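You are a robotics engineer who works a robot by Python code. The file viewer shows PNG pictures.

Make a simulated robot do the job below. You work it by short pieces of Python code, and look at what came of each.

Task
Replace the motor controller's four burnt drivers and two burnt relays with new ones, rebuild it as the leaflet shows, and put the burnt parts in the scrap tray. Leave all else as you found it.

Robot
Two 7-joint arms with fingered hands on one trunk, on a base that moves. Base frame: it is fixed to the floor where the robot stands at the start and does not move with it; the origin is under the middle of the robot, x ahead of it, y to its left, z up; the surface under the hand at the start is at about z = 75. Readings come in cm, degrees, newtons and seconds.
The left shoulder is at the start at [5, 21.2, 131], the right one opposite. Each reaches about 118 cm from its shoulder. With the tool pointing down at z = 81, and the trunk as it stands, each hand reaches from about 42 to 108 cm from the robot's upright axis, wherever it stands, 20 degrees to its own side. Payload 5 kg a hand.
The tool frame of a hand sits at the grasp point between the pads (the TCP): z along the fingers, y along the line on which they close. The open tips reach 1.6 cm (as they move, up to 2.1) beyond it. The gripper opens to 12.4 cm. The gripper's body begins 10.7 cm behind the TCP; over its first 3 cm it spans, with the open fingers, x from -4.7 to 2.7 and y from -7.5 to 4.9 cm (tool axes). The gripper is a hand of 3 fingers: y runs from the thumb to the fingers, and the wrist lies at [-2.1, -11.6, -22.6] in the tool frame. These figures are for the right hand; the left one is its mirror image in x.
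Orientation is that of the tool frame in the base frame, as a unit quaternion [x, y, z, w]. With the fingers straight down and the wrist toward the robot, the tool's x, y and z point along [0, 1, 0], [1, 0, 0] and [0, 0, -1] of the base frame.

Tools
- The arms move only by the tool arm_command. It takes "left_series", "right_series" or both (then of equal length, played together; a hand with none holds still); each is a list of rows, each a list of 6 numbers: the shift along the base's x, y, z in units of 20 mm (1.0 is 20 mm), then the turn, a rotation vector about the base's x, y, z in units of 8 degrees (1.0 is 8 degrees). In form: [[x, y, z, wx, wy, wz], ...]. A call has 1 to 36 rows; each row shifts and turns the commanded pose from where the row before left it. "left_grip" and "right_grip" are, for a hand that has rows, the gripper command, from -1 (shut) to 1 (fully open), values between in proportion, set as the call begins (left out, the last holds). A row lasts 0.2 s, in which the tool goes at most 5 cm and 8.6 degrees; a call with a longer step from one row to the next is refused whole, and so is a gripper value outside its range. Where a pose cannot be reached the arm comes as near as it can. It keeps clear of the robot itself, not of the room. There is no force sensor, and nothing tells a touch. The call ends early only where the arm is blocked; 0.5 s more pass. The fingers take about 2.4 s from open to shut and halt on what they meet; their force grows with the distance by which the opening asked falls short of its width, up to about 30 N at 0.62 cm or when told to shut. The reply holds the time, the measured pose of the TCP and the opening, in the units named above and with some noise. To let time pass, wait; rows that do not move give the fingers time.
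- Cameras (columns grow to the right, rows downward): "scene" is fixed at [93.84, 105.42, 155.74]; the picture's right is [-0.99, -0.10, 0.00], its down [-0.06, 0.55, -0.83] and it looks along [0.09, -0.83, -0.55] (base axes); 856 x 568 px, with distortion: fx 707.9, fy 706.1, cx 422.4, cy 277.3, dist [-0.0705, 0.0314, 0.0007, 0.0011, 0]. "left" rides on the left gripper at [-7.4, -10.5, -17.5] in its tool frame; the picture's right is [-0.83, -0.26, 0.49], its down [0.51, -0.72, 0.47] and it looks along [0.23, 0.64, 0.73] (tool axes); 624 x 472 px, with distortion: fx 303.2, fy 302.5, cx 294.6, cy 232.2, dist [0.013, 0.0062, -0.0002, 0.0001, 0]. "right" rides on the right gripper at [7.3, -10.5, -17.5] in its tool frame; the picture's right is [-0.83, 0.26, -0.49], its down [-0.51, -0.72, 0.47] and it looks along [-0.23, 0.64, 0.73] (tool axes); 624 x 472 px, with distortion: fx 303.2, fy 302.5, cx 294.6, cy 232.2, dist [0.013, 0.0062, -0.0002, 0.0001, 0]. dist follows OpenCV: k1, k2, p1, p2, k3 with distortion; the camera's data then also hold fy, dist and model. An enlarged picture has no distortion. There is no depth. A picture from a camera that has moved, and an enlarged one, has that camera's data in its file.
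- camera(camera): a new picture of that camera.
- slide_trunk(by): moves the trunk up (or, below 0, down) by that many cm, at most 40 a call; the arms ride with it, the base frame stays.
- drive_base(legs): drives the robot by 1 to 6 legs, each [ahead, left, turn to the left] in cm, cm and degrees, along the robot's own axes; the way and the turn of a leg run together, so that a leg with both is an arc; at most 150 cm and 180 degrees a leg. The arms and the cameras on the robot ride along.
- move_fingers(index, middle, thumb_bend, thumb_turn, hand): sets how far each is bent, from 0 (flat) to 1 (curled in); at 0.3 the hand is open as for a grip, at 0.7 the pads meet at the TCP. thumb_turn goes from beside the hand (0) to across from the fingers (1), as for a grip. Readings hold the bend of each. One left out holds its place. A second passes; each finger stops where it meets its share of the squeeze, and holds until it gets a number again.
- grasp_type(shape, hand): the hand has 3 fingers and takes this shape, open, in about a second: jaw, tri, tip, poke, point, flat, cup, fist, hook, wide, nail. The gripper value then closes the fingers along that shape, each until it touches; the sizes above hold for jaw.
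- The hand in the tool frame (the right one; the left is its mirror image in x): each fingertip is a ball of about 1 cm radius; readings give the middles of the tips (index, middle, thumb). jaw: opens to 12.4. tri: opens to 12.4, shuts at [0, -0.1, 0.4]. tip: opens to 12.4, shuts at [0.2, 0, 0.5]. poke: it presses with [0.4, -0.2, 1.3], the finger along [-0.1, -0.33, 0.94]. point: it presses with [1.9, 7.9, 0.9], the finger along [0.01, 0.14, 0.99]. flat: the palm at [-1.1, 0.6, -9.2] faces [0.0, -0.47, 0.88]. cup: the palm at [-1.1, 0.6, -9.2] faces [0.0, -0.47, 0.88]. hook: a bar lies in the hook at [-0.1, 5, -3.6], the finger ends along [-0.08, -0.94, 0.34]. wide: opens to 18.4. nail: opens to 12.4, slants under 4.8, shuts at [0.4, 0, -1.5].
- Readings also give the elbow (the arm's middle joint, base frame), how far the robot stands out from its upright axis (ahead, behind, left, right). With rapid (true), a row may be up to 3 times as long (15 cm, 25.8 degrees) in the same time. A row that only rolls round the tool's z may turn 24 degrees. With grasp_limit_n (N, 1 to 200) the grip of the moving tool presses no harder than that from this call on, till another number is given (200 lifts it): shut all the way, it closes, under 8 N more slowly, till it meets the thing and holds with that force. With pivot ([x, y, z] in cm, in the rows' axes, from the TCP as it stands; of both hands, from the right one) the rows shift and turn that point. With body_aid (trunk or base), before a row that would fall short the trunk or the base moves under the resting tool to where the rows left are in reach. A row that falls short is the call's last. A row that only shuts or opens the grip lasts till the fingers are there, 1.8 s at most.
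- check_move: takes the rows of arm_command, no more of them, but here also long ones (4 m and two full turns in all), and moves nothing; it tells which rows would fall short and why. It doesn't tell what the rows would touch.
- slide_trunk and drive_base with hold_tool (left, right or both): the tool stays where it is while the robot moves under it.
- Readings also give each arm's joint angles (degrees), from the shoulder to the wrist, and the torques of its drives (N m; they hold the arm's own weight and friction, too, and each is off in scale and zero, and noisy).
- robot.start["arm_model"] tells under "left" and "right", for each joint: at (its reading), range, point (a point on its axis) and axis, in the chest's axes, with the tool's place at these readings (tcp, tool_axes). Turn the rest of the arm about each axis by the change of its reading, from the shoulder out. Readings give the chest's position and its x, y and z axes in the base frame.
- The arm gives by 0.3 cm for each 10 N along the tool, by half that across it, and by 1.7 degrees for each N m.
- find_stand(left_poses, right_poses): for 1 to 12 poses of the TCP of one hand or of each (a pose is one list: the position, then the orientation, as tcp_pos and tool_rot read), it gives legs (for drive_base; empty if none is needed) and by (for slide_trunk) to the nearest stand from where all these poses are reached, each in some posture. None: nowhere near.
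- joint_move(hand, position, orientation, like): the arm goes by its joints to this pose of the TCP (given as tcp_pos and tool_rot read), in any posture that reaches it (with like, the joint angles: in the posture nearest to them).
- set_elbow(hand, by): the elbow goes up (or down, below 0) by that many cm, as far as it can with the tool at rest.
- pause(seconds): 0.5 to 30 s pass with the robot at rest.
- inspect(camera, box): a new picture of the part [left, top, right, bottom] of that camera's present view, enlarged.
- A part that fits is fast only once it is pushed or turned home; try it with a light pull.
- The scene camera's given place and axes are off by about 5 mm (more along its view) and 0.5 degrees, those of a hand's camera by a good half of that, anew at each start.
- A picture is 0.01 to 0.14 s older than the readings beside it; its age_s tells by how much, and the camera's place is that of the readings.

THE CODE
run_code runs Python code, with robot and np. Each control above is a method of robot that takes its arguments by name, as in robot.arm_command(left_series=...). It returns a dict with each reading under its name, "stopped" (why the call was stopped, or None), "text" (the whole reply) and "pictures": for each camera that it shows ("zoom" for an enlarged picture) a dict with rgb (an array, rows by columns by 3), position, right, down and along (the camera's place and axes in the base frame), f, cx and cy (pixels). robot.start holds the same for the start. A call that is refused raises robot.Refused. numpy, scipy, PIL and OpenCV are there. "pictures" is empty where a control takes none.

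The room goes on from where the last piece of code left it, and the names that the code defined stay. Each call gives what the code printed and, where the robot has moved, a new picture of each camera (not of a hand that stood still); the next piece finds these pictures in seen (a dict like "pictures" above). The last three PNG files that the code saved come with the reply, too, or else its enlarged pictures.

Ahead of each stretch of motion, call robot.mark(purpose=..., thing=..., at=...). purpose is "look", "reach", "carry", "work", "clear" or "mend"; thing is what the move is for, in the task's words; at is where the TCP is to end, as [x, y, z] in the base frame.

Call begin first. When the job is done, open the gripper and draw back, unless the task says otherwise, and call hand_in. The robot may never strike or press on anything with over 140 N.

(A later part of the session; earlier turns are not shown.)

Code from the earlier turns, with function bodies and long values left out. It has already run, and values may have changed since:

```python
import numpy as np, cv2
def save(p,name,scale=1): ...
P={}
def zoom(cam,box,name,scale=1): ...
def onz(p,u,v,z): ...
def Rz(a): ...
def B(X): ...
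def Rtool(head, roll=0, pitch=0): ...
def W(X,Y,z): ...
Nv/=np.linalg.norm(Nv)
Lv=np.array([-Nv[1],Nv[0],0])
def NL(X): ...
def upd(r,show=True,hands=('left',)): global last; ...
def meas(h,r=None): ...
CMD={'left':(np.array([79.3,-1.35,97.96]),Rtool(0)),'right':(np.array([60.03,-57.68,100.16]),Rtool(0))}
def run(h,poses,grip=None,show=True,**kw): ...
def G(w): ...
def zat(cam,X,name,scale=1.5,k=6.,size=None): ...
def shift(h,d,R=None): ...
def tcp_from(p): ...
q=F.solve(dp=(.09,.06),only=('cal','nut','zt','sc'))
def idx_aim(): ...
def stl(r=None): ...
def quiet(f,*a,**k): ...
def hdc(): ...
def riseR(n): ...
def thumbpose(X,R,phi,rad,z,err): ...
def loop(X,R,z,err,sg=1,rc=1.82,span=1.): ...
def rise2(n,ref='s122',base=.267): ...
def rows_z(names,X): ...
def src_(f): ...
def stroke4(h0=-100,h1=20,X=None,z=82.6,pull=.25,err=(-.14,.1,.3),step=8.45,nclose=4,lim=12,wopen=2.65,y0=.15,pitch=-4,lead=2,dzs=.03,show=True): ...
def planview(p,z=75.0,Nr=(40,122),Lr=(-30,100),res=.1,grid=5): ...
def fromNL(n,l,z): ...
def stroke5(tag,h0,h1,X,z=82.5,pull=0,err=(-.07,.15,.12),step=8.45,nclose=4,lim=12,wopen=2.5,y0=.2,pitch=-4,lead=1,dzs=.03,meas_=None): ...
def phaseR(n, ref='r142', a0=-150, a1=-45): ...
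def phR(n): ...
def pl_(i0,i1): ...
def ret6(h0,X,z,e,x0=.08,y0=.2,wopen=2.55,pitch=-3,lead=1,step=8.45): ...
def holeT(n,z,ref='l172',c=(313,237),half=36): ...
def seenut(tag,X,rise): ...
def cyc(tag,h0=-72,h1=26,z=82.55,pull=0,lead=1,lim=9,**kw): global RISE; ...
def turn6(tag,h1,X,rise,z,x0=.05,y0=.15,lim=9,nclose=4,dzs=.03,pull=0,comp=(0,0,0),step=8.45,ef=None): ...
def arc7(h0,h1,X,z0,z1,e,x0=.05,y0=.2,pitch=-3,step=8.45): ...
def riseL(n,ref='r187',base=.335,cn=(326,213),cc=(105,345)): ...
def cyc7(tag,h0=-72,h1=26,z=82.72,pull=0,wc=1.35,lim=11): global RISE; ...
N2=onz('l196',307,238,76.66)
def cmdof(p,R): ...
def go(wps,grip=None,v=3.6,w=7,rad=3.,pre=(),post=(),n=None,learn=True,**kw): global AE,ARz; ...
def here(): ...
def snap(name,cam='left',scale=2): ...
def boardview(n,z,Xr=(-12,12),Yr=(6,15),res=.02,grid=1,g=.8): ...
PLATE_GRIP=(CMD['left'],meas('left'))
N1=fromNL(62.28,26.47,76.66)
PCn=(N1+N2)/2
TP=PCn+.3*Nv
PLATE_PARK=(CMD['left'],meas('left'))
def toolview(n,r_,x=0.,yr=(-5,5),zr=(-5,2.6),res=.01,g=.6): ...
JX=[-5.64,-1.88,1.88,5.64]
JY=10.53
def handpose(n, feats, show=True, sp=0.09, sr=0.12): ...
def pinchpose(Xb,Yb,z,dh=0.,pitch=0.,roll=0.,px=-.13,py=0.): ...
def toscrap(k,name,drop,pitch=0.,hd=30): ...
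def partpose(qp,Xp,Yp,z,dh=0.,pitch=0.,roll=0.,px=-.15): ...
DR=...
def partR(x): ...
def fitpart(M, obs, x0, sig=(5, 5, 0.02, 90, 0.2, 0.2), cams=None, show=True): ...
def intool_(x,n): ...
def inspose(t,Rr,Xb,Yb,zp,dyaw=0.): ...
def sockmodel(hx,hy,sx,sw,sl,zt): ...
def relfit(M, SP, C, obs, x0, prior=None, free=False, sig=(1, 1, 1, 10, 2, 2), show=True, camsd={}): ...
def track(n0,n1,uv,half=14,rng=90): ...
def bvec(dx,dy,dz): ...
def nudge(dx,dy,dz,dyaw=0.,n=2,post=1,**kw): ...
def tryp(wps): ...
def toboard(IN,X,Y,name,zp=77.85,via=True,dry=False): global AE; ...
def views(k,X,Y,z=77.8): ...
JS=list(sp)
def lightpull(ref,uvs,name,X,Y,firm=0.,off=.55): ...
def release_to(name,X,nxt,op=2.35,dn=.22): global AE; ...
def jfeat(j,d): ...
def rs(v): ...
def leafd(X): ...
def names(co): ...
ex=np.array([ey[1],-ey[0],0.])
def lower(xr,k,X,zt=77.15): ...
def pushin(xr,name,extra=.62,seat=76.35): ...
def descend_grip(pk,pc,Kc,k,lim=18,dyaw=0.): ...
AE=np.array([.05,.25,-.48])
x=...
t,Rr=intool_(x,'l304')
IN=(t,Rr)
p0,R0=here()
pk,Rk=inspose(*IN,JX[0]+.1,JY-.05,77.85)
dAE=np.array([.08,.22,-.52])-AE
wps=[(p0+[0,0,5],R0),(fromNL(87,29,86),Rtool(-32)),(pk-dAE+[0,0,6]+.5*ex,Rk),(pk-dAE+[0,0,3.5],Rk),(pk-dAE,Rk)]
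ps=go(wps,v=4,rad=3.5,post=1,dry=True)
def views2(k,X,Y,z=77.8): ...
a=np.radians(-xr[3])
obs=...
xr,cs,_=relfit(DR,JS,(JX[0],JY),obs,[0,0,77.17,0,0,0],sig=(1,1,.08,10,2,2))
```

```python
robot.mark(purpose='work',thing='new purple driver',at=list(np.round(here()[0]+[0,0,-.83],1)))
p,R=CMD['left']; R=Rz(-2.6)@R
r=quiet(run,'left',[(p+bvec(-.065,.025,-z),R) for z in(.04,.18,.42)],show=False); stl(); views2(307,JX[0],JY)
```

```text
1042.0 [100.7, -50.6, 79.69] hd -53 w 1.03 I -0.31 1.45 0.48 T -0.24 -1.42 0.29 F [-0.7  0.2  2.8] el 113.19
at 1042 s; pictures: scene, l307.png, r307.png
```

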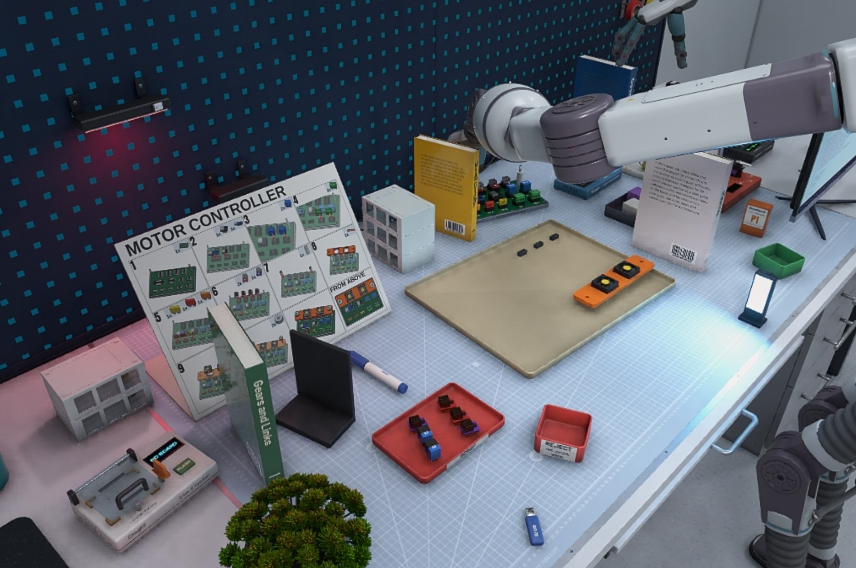

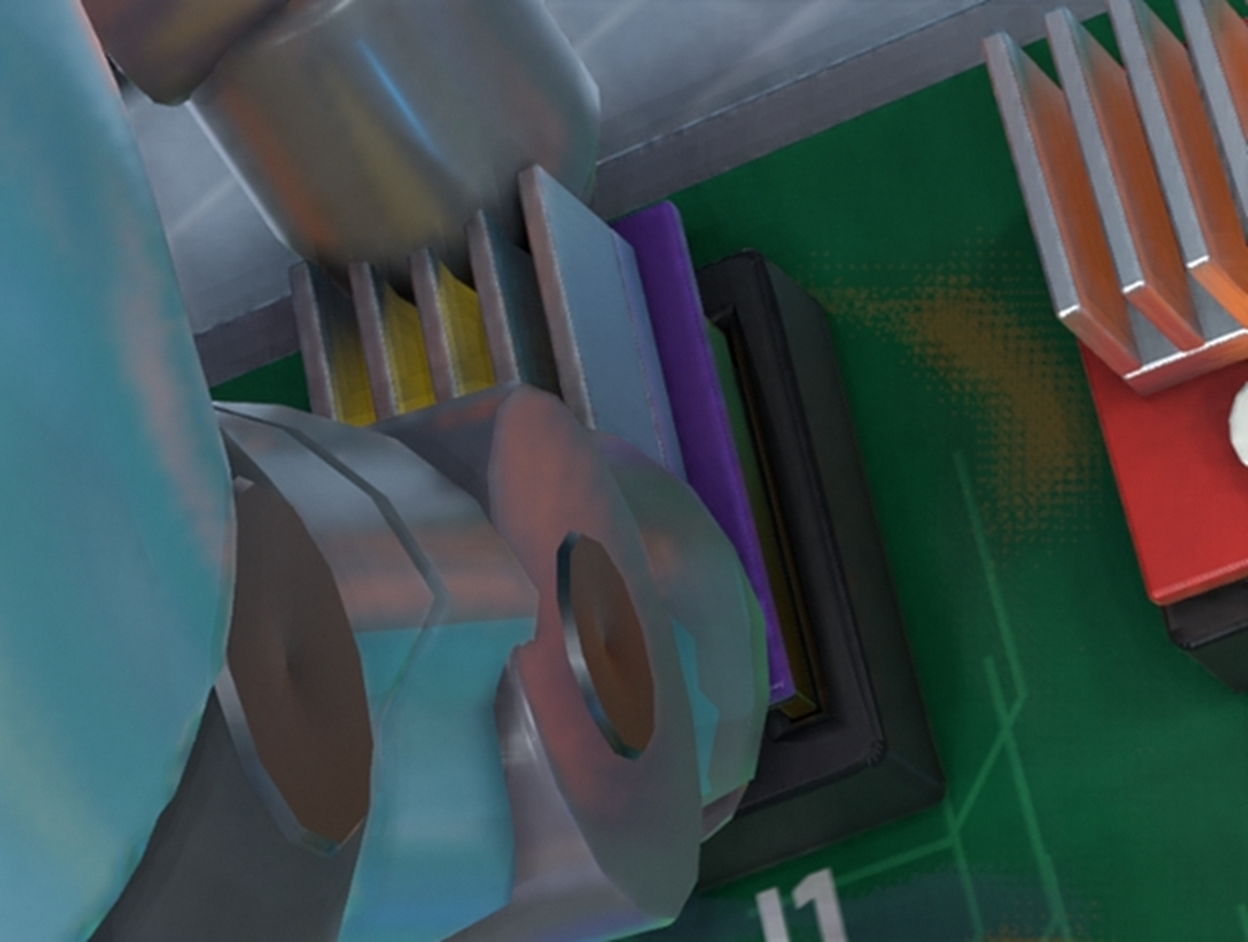

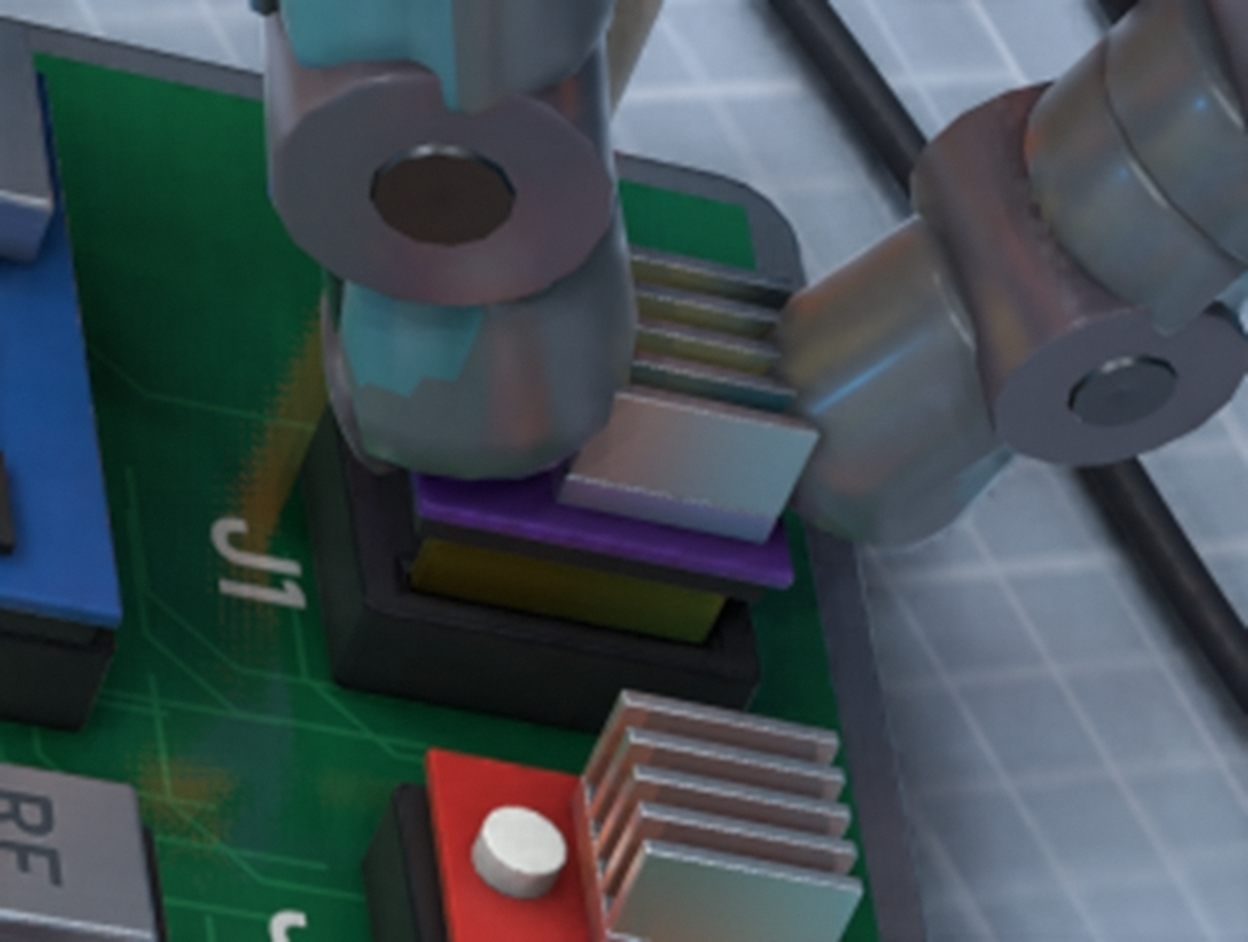

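```python
obs={'l307':{'hsBL':(289,269),'hsBR':(537,164),'pcbBR':(674,198),'pcbFR':(795,692),'pBR':(723,332),'pFR':(817,709),'StBR':(759,248),'StFR':(880,755),'SbFR':(946,793),'SbBR':(824,304),'oBR':(736,303),'iFR':(776,742)},
'r307':{'hsBR':(819,433),'hsFR':(618,394),'hbBR':(765,543),'hbFR':(558,500),'pcbBR':(793,577),'pcbFR':(421,503),'pFR':(412,587),'pBR':(704,643),'StFR':(366,609),'StBR':(760,669),'SbFR':(334,685),'iFR':(397,554)}}
xr,cs,_=relfit(DR,JS,(JX[0],JY),obs,[0,0,76.95,0,0,0],sig=(1,1,.1,10,2,2))
assert np.abs(xr[:2]).max()<.09
dz=xr[2]-76.35; p,R=CMD['left']
r=quiet(run,'left',[(p+bvec(0,0,-z),R) for z in(.25,dz,dz+.35,dz+.58)],show=False); stl(); views2(308,JX[0],JY)
```

```text
part rel socket [-0.02 -0.01 76.96  0.7  -0.78  1.86] +- [0.03 0.02 0.04 0.48 0.42 0.51]
  cams [[-0.0, -0.03, -0.12, -0.01], [0.02, -0.01, 0.07, 0.38]] sock [ 1.07  1.47  0.69  0.18  1.22 77.  ]
   l307 {}
   r307 {'hsFR': [-0.05, -0.04], 'hbFR': [-0.03, 0.04], 'StFR': [0.04, -0.03], 'StBR': [0.0, 0.06]}
1043.1 [100.93, -50.53, 79.04] hd -52 w 1.11 I -0.31 1.45 0.48 T -0.24 -1.42 0.29 F [-0.8  1.3 12.2] el 112.73
at 1043 s; pictures: scene, left, l308.png, r308.png
```

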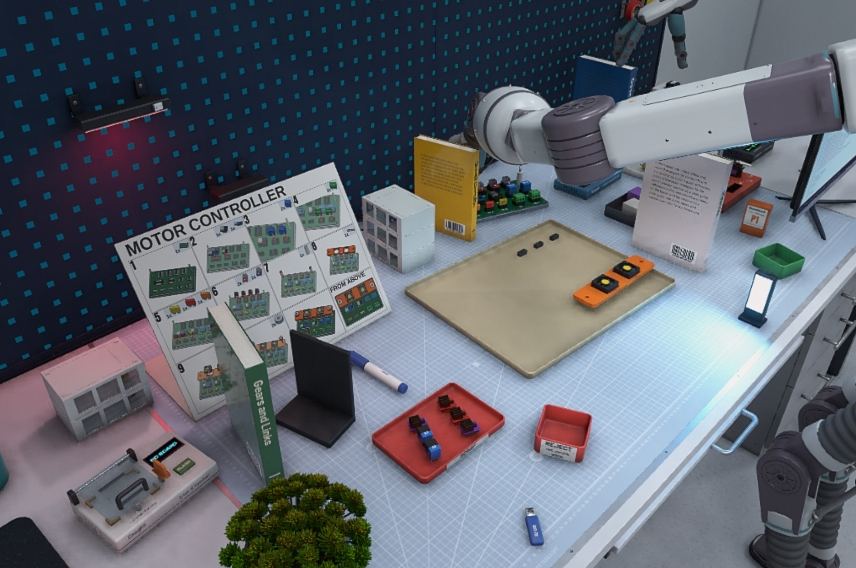

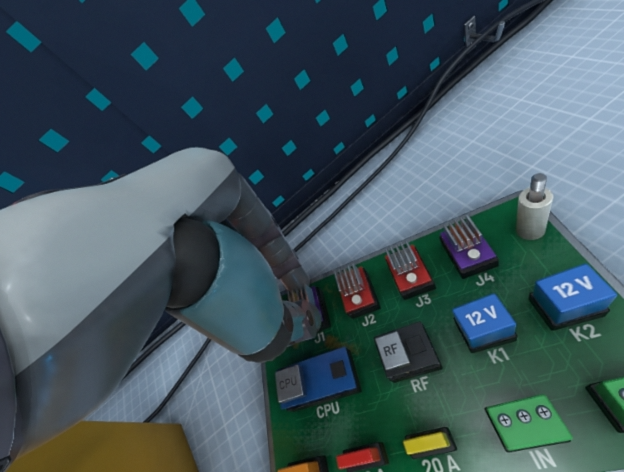

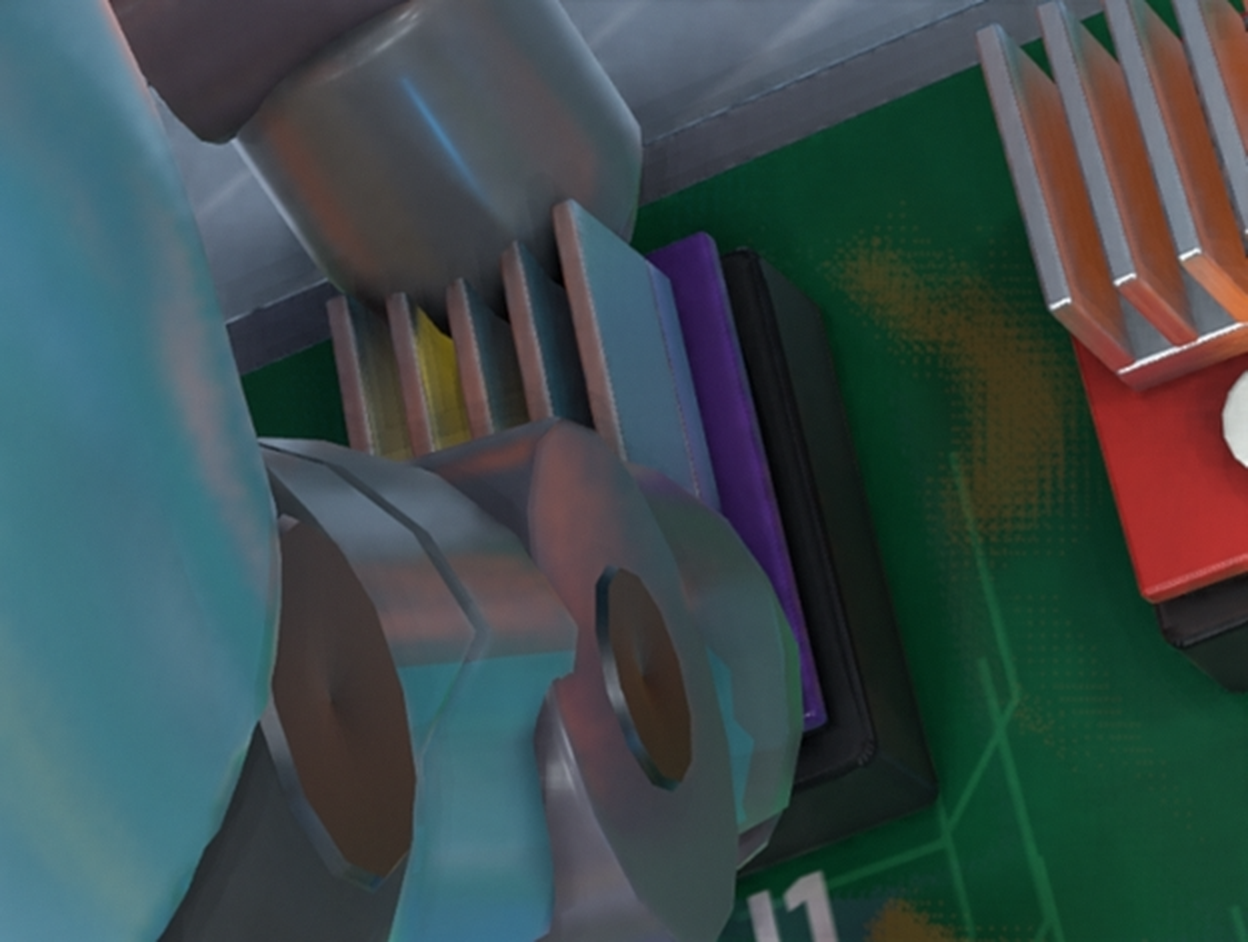

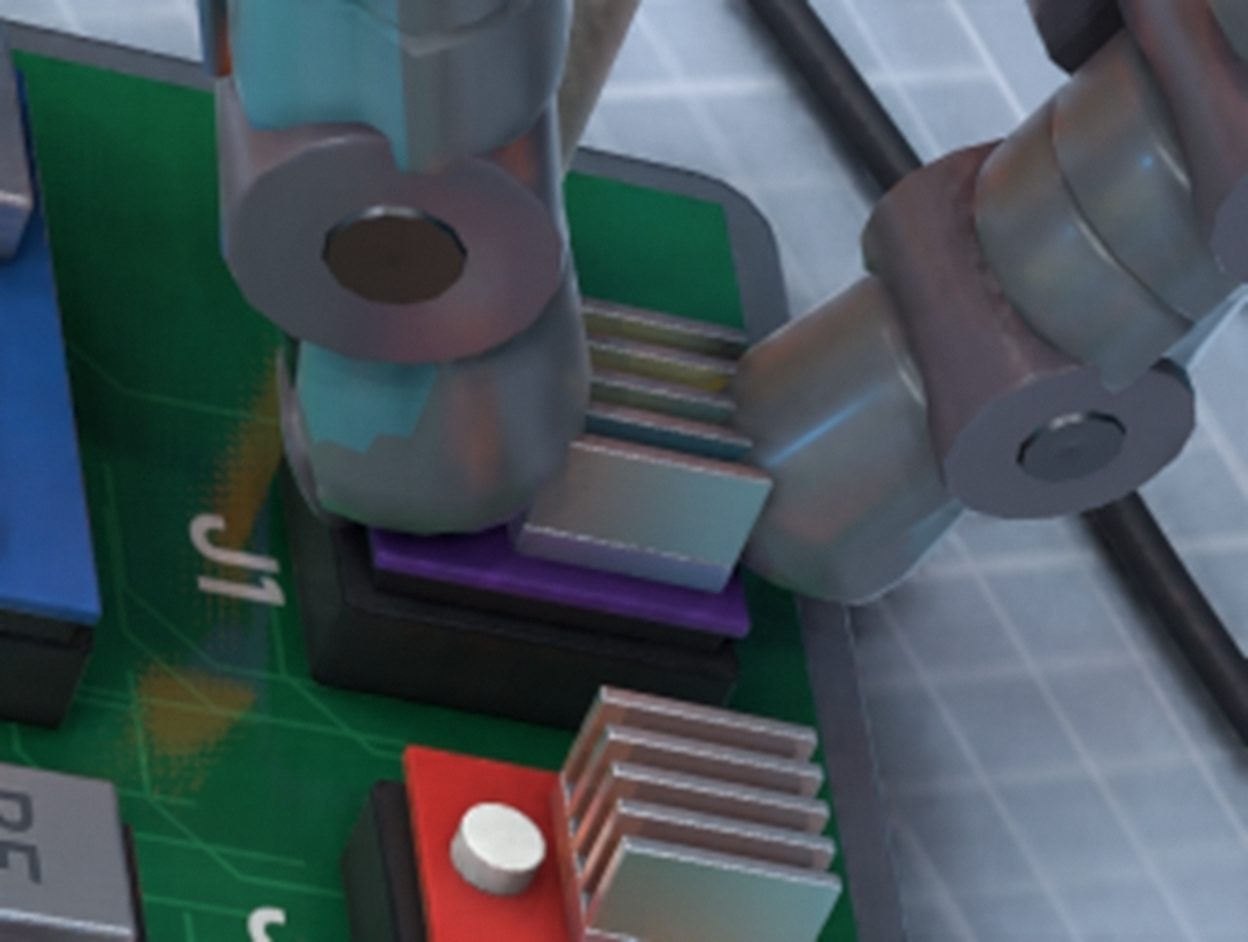

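```python
obs={'l308':{'hsBL':(326,300),'hsBR':(572,198),'pcbBR':(710,230),'pcbFR':(826,718),'StBR':(752,248),'StFR':(872,757),'SbFR':(938,797),'SbBR':(818,305)},
'r308':{'hsBR':(771,481),'hsFR':(571,443),'hbBR':(718,593),'hbFR':(517,552),'pcbBR':(748,630),'pcbFR':(377,560),'StFR':(344,606),'StBR':(739,663),'SbFR':(312,681)}}
xr,cs,_=relfit(DR,JS,(JX[0],JY),obs,[0,0,76.4,0,0,0],sig=(1,1,.3,10,2,2))
assert abs(xr[2]-76.35)<.08
dz=meas('left')[0][2]+.08+.66-CMD['left'][0][2]
r=quiet(run,'left',[shift('left',[0,0,dz/2]),shift('left',[0,0,dz])],show=False); stl(); zat('right',W(JX[0],JY+.3,77.8),'r309',2,15)
print([np.round(track('r308','r309',uv,rng=40)[0]-uv,1) for uv in[(745,630),(377,562),(497,835),(235,560)]])
print(PLATE_PARK,PLATE_GRIP,PCn,TP,N1,N2,NL(N1))
```

```text
part rel socket [-0.02  0.03 76.35  0.76 -0.74  1.26] +- [0.04 0.03 0.05 0.59 0.62 0.85]
  cams [[0.0, 0.01, 0.02, -0.03], [-0.03, 0.18, 0.0, 0.7]] sock [ 1.07  1.47  0.69  0.18  1.22 77.  ]
   l308 {'hsBL': [0.03, -0.01]}
   r308 {'hsBR': [0.03, -0.0], 'hsFR': [-0.04, -0.02], 'hbFR': [-0.05, 0.04], 'StFR': [0.03, -0.04], 'StBR': [-0.02, 0.06]}
1044.0 [100.72, -50.58, 79.17] hd -53 w 1.07 I -0.31 1.45 0.48 T -0.05 -1.52 0.3 F [-2.  -1.5 -3.8] el 112.86
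[array([ 24.2, -25.9]), array([ 23.7, -26.3]), array([ 22.8, -25.5]), array([ 23.2, -25.5])]
((array([ 68.989, -15.569,  77.599]), array([[ 0.651,  0.759,  0.017],
       [ 0.759, -0.651, -0.015],
       [ 0.   ,  0.023, -1.   ]])), (array([ 68.94, -15.37,  77.22]), array([[ 0.65 ,  0.759,  0.019],
       [ 0.76 , -0.65 , -0.018],
       [-0.001,  0.026, -1.   ]]))) ((array([ 95.664, -53.698,  80.814]), array([[ 0.856,  0.516,  0.012],
       [ 0.516, -0.856, -0.019],
       [-0.   ,  0.023, -1.   ]])), (array([ 95.88, -53.56,  80.56]), array([[ 0.852,  0.524,  0.011],
       [ 0.524, -0.852, -0.018],
       [ 0.   ,  0.021, -1.   ]]))) [ 68.851 -15.048  76.66 ] [ 69.08  -15.241  77.37 ] [ 64.649 -20.     76.66 ] [ 73.054 -10.096  76.66 ] [62.28 26.47 76.66]
at 1044 s; pictures: scene, r309.png
```

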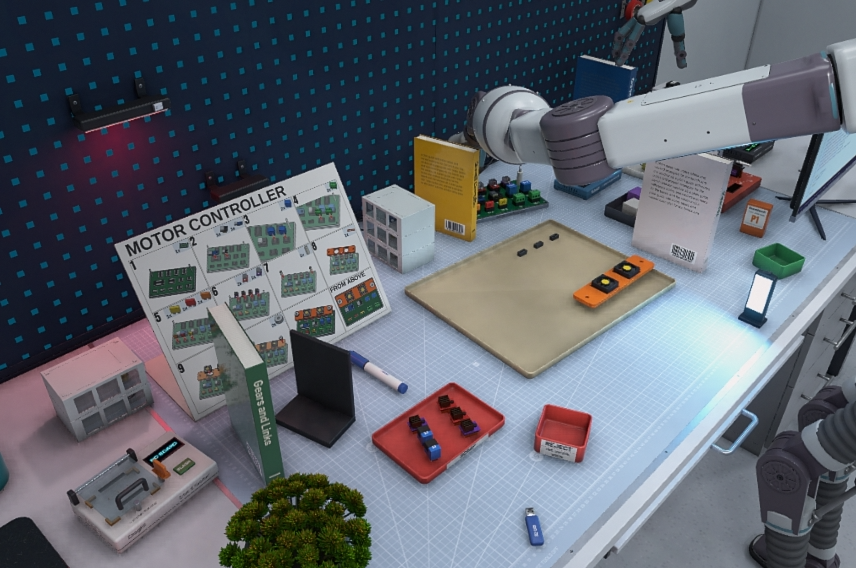

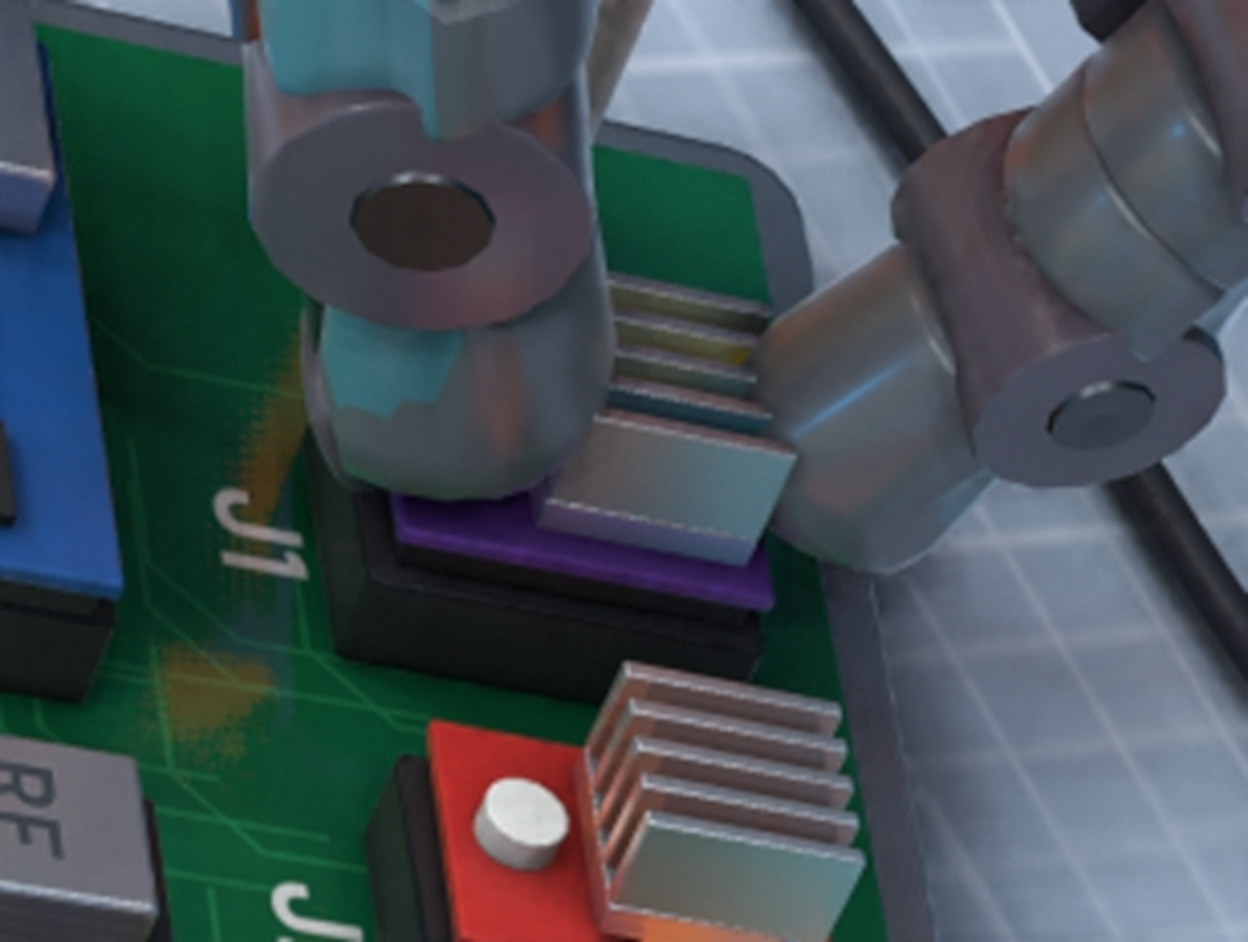

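```python
p0,R0=here()
robot.mark(purpose='clear',thing='new purple driver',at=list(np.round(p0+[0,0,5],1)))
r=quiet(run,'left',[shift('left',bvec(0,0,-.2))]*3,grip=G(2.55),show=False); stl()
AE=np.array([.05,.25,-.45]); p0,R0=here()
Rpl=Rtool(-40.2,0,-1.3)
robot.mark(purpose='reach',thing='fan plate',at=list(np.round(TP,1)))
r=go([(p0+[0,0,5.5],R0),(fromNL(86,29,87),Rtool(-46)),(TP+[0,0,8]+2*Nv,Rpl),(TP+[0,0,4.5],Rpl)],v=4.4,rad=3.5)
zat('right',W(0,7,77),'r310',2,3.4); z=zoom('scene',[215,270,285,325],'sl6',1.); z=zoom('scene',[325,265,395,330],'sl12',1.)
```

```text
1045.1 [100.79, -50.63, 79.17] hd -53 w 2.39 I -0.2 2.28 0.51 T -0.04 -2.23 0.32 F [ 0.2 -0.6 -0.1] el 112.53
rows 14 clear (np.float64(3.0), 'wall') row 0 q [ 66.  64. -87. 137.  11. -74.  86.]
   err [ 0.17  0.38 -0.37] [-0.12 -0.21 -0.08]
1048.4 [69.2, -15.11, 81.95] hd -40 w 2.57 I -0.2 2.28 0.51 T -0.05 -2.37 0.34 F [0.8 0.1 0.6] el 114.45
at 1048 s; pictures: scene, left, r310.png, sl6.png, sl12.png
```

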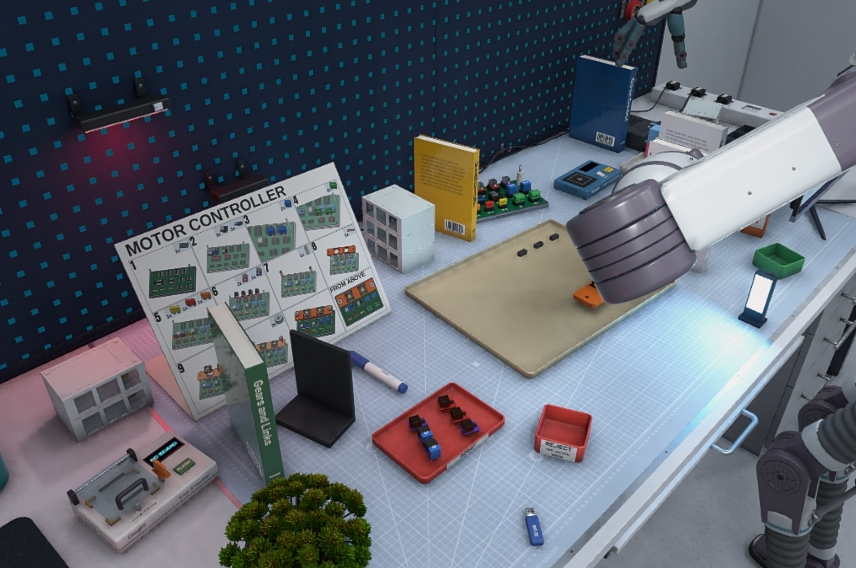

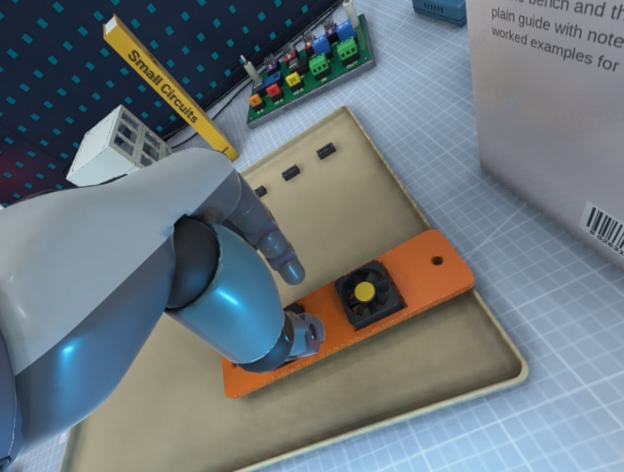

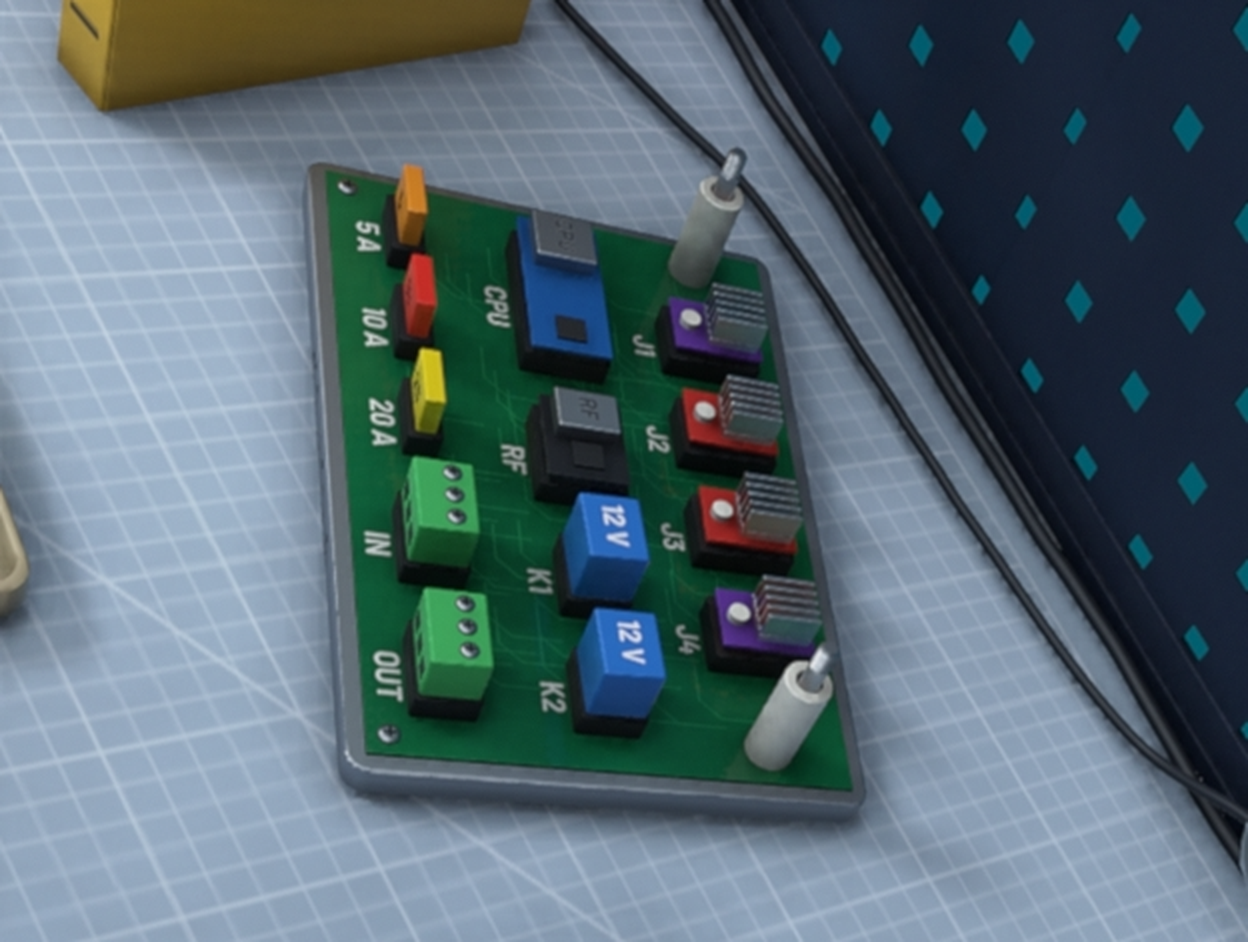

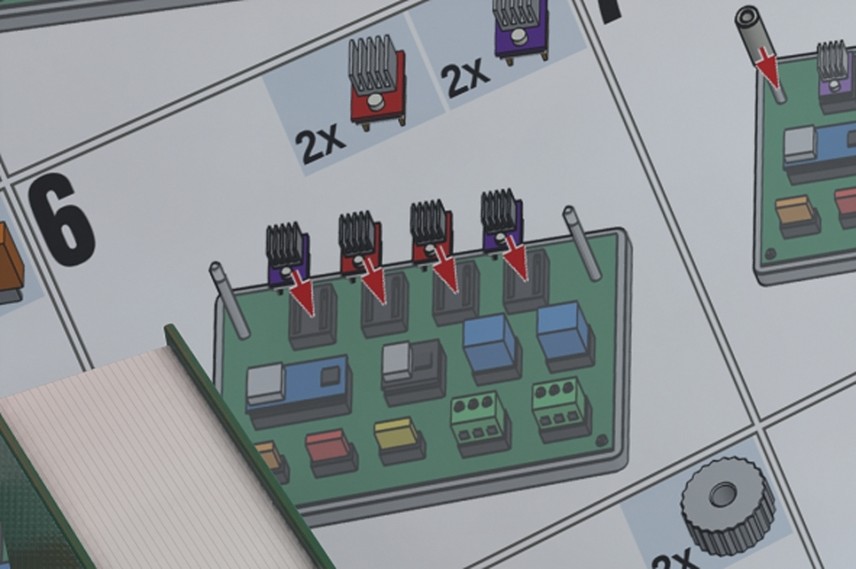

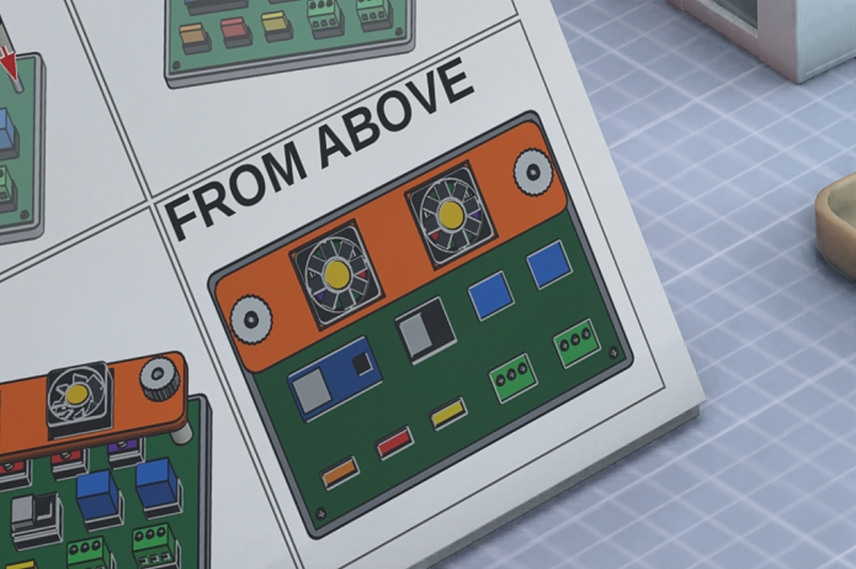

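```python
r=robot.grasp_type(shape='tri',hand='left'); quiet(upd,r,False,('left',)); stl()
snap('l311',scale=2)
print([k for k in P if k.startswith('hR') or k.startswith('hL')])
PZ=77.16
for nm,s_ in (('R',-1),('L',1)): zat('left',PCn*[1,1,0]+[0,0,PZ]+s_*9.4*Lv,'l311'+nm,1.,8)
```

```text
1049.3 [69.23, -15.12, 81.97] hd -40 w 11.79 I -1.14 6.71 0.5 M 1.16 6.36 0.48 T -0.01 -7.09 0.25 F [ 0.7 -0.5 -0.2] el 114.45
['hR0', 'hL0', 'hR1', 'hL1']
at 1049 s; pictures: scene, left, l311.png, l311R.png, l311L.png
```

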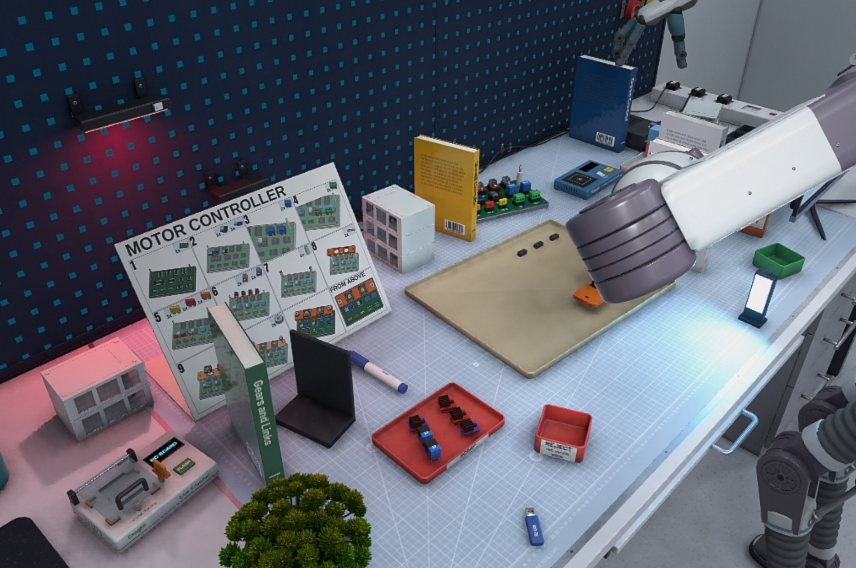

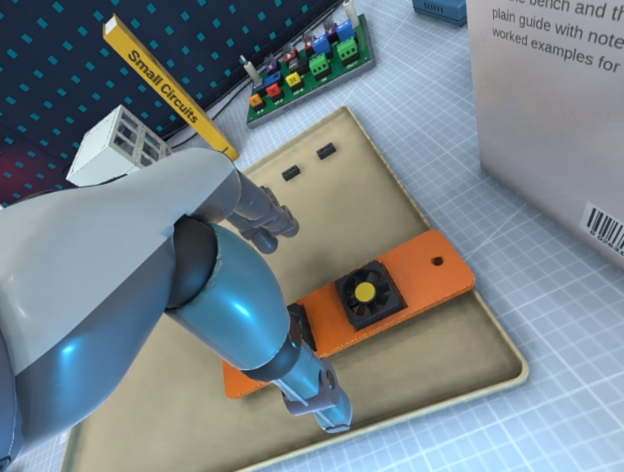

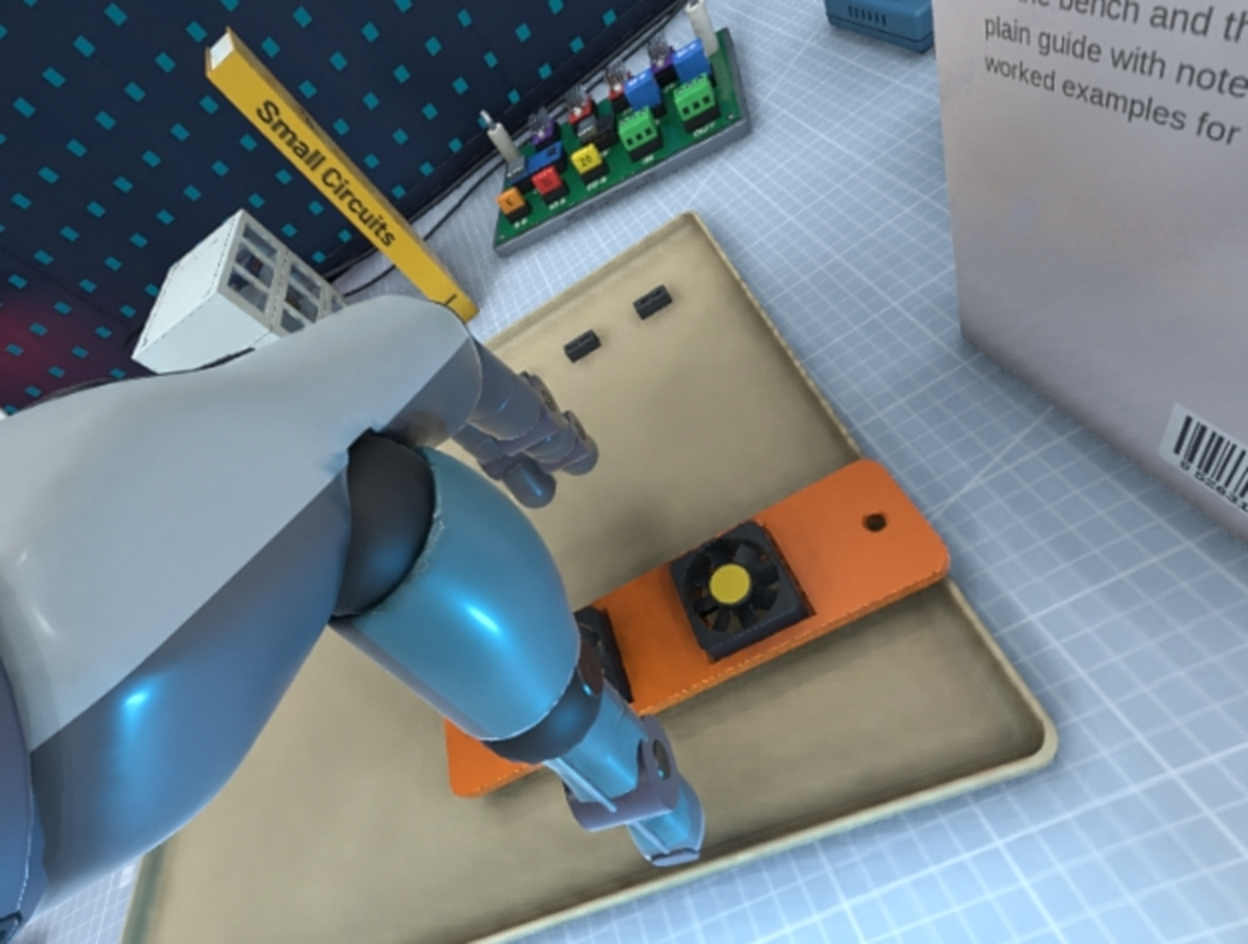

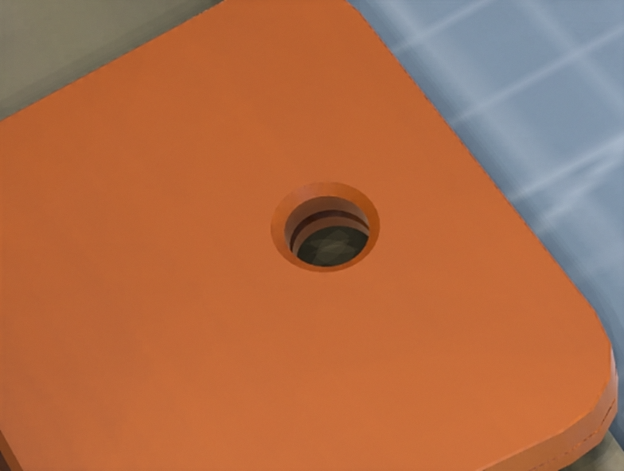

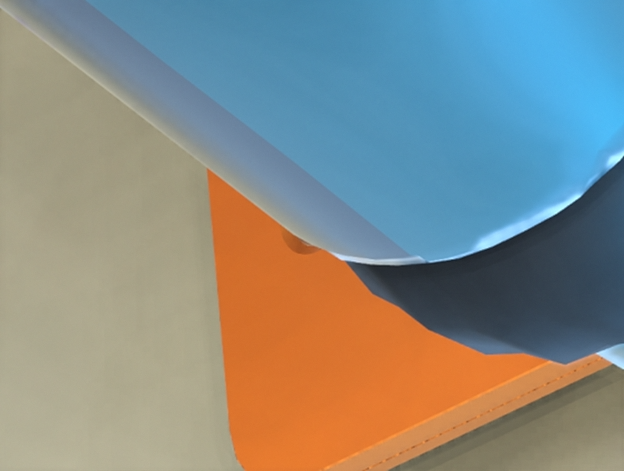

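```python
for zz in (77.2,77.3,77.4): print(zz,NL(onz('l311R',325.5,226.5,zz)),NL(onz('l311L',304,237,zz)))
save(P['hR0'],'a.png'); save(P['hL0'],'b.png'); save(P['hR1'],'c.png')
for k in ('hR0','hL0','hR1','hL1'): print(k,np.round(B(tcp_from(k)[0]),2),P[k].get('scale'),P[k]['f'])
```

```text
77.2 [62.314 23.398 77.2  ] [62.324 42.489 77.2  ]
77.3 [62.266 23.41  77.3  ] [62.276 42.415 77.3  ]
77.4 [62.218 23.421 77.4  ] [62.228 42.341 77.4  ]
hR0 [ 0.05 10.76 80.49] 1.0 1830.1
hL0 [ 0.05 10.76 80.49] 1.0 1827.5
hR1 [-0.07 10.75 81.88] 1.0 1830.1
hL1 [-0.07 10.75 81.88] 1.0 1827.5
at 1049 s; pictures: a.png, b.png, c.png
```

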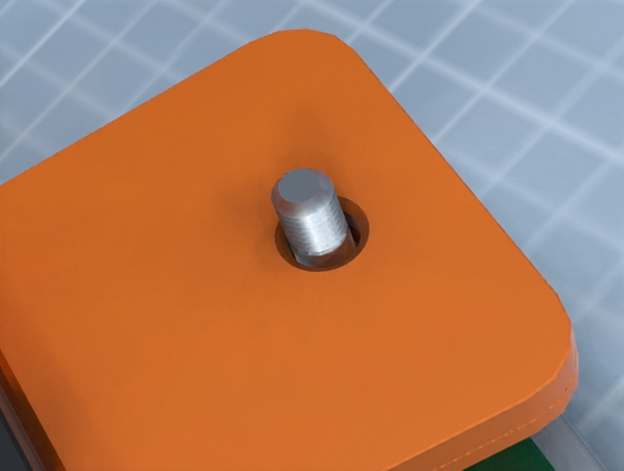

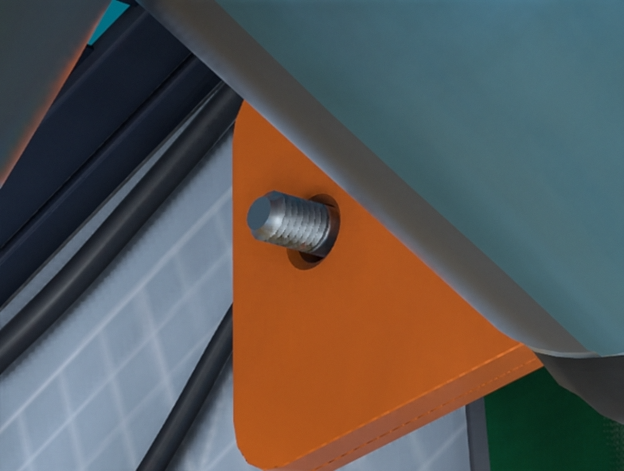

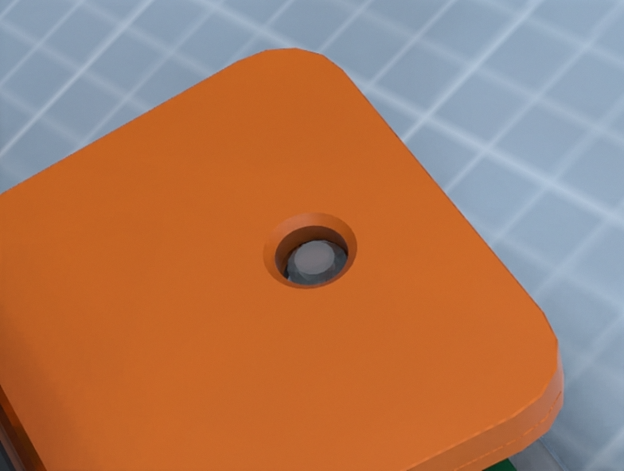

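```python
TP2=fromNL(62.54,32.9,77.33); p,R=CMD['left']; d=TP2-(here()[0]+meas('left')[0]+tcp_from('l311')[0])/3; print(d)
ps=[(p+d*[1,1,f],R) for f in(.1,.2,.32,.45,.6,.78,.93,1)]
r=quiet(run,'left',ps,grip=G(6.6),show=False); stl()
snap('l312',scale=2); zat('left',TP2,'l312z',1.5,2.6)
```

```text
[-0.166 -0.132 -4.644]
1051.4 [68.95, -15.4, 77.11] hd -40 w 6.55 I -1.19 4.27 0.53 M 1.24 4.31 0.52 T 0.03 -4.27 0.4 F [ 0.7 -0.5 -0.8] el 111.98
at 1051 s; pictures: scene, left, l312.png, l312z.png
```

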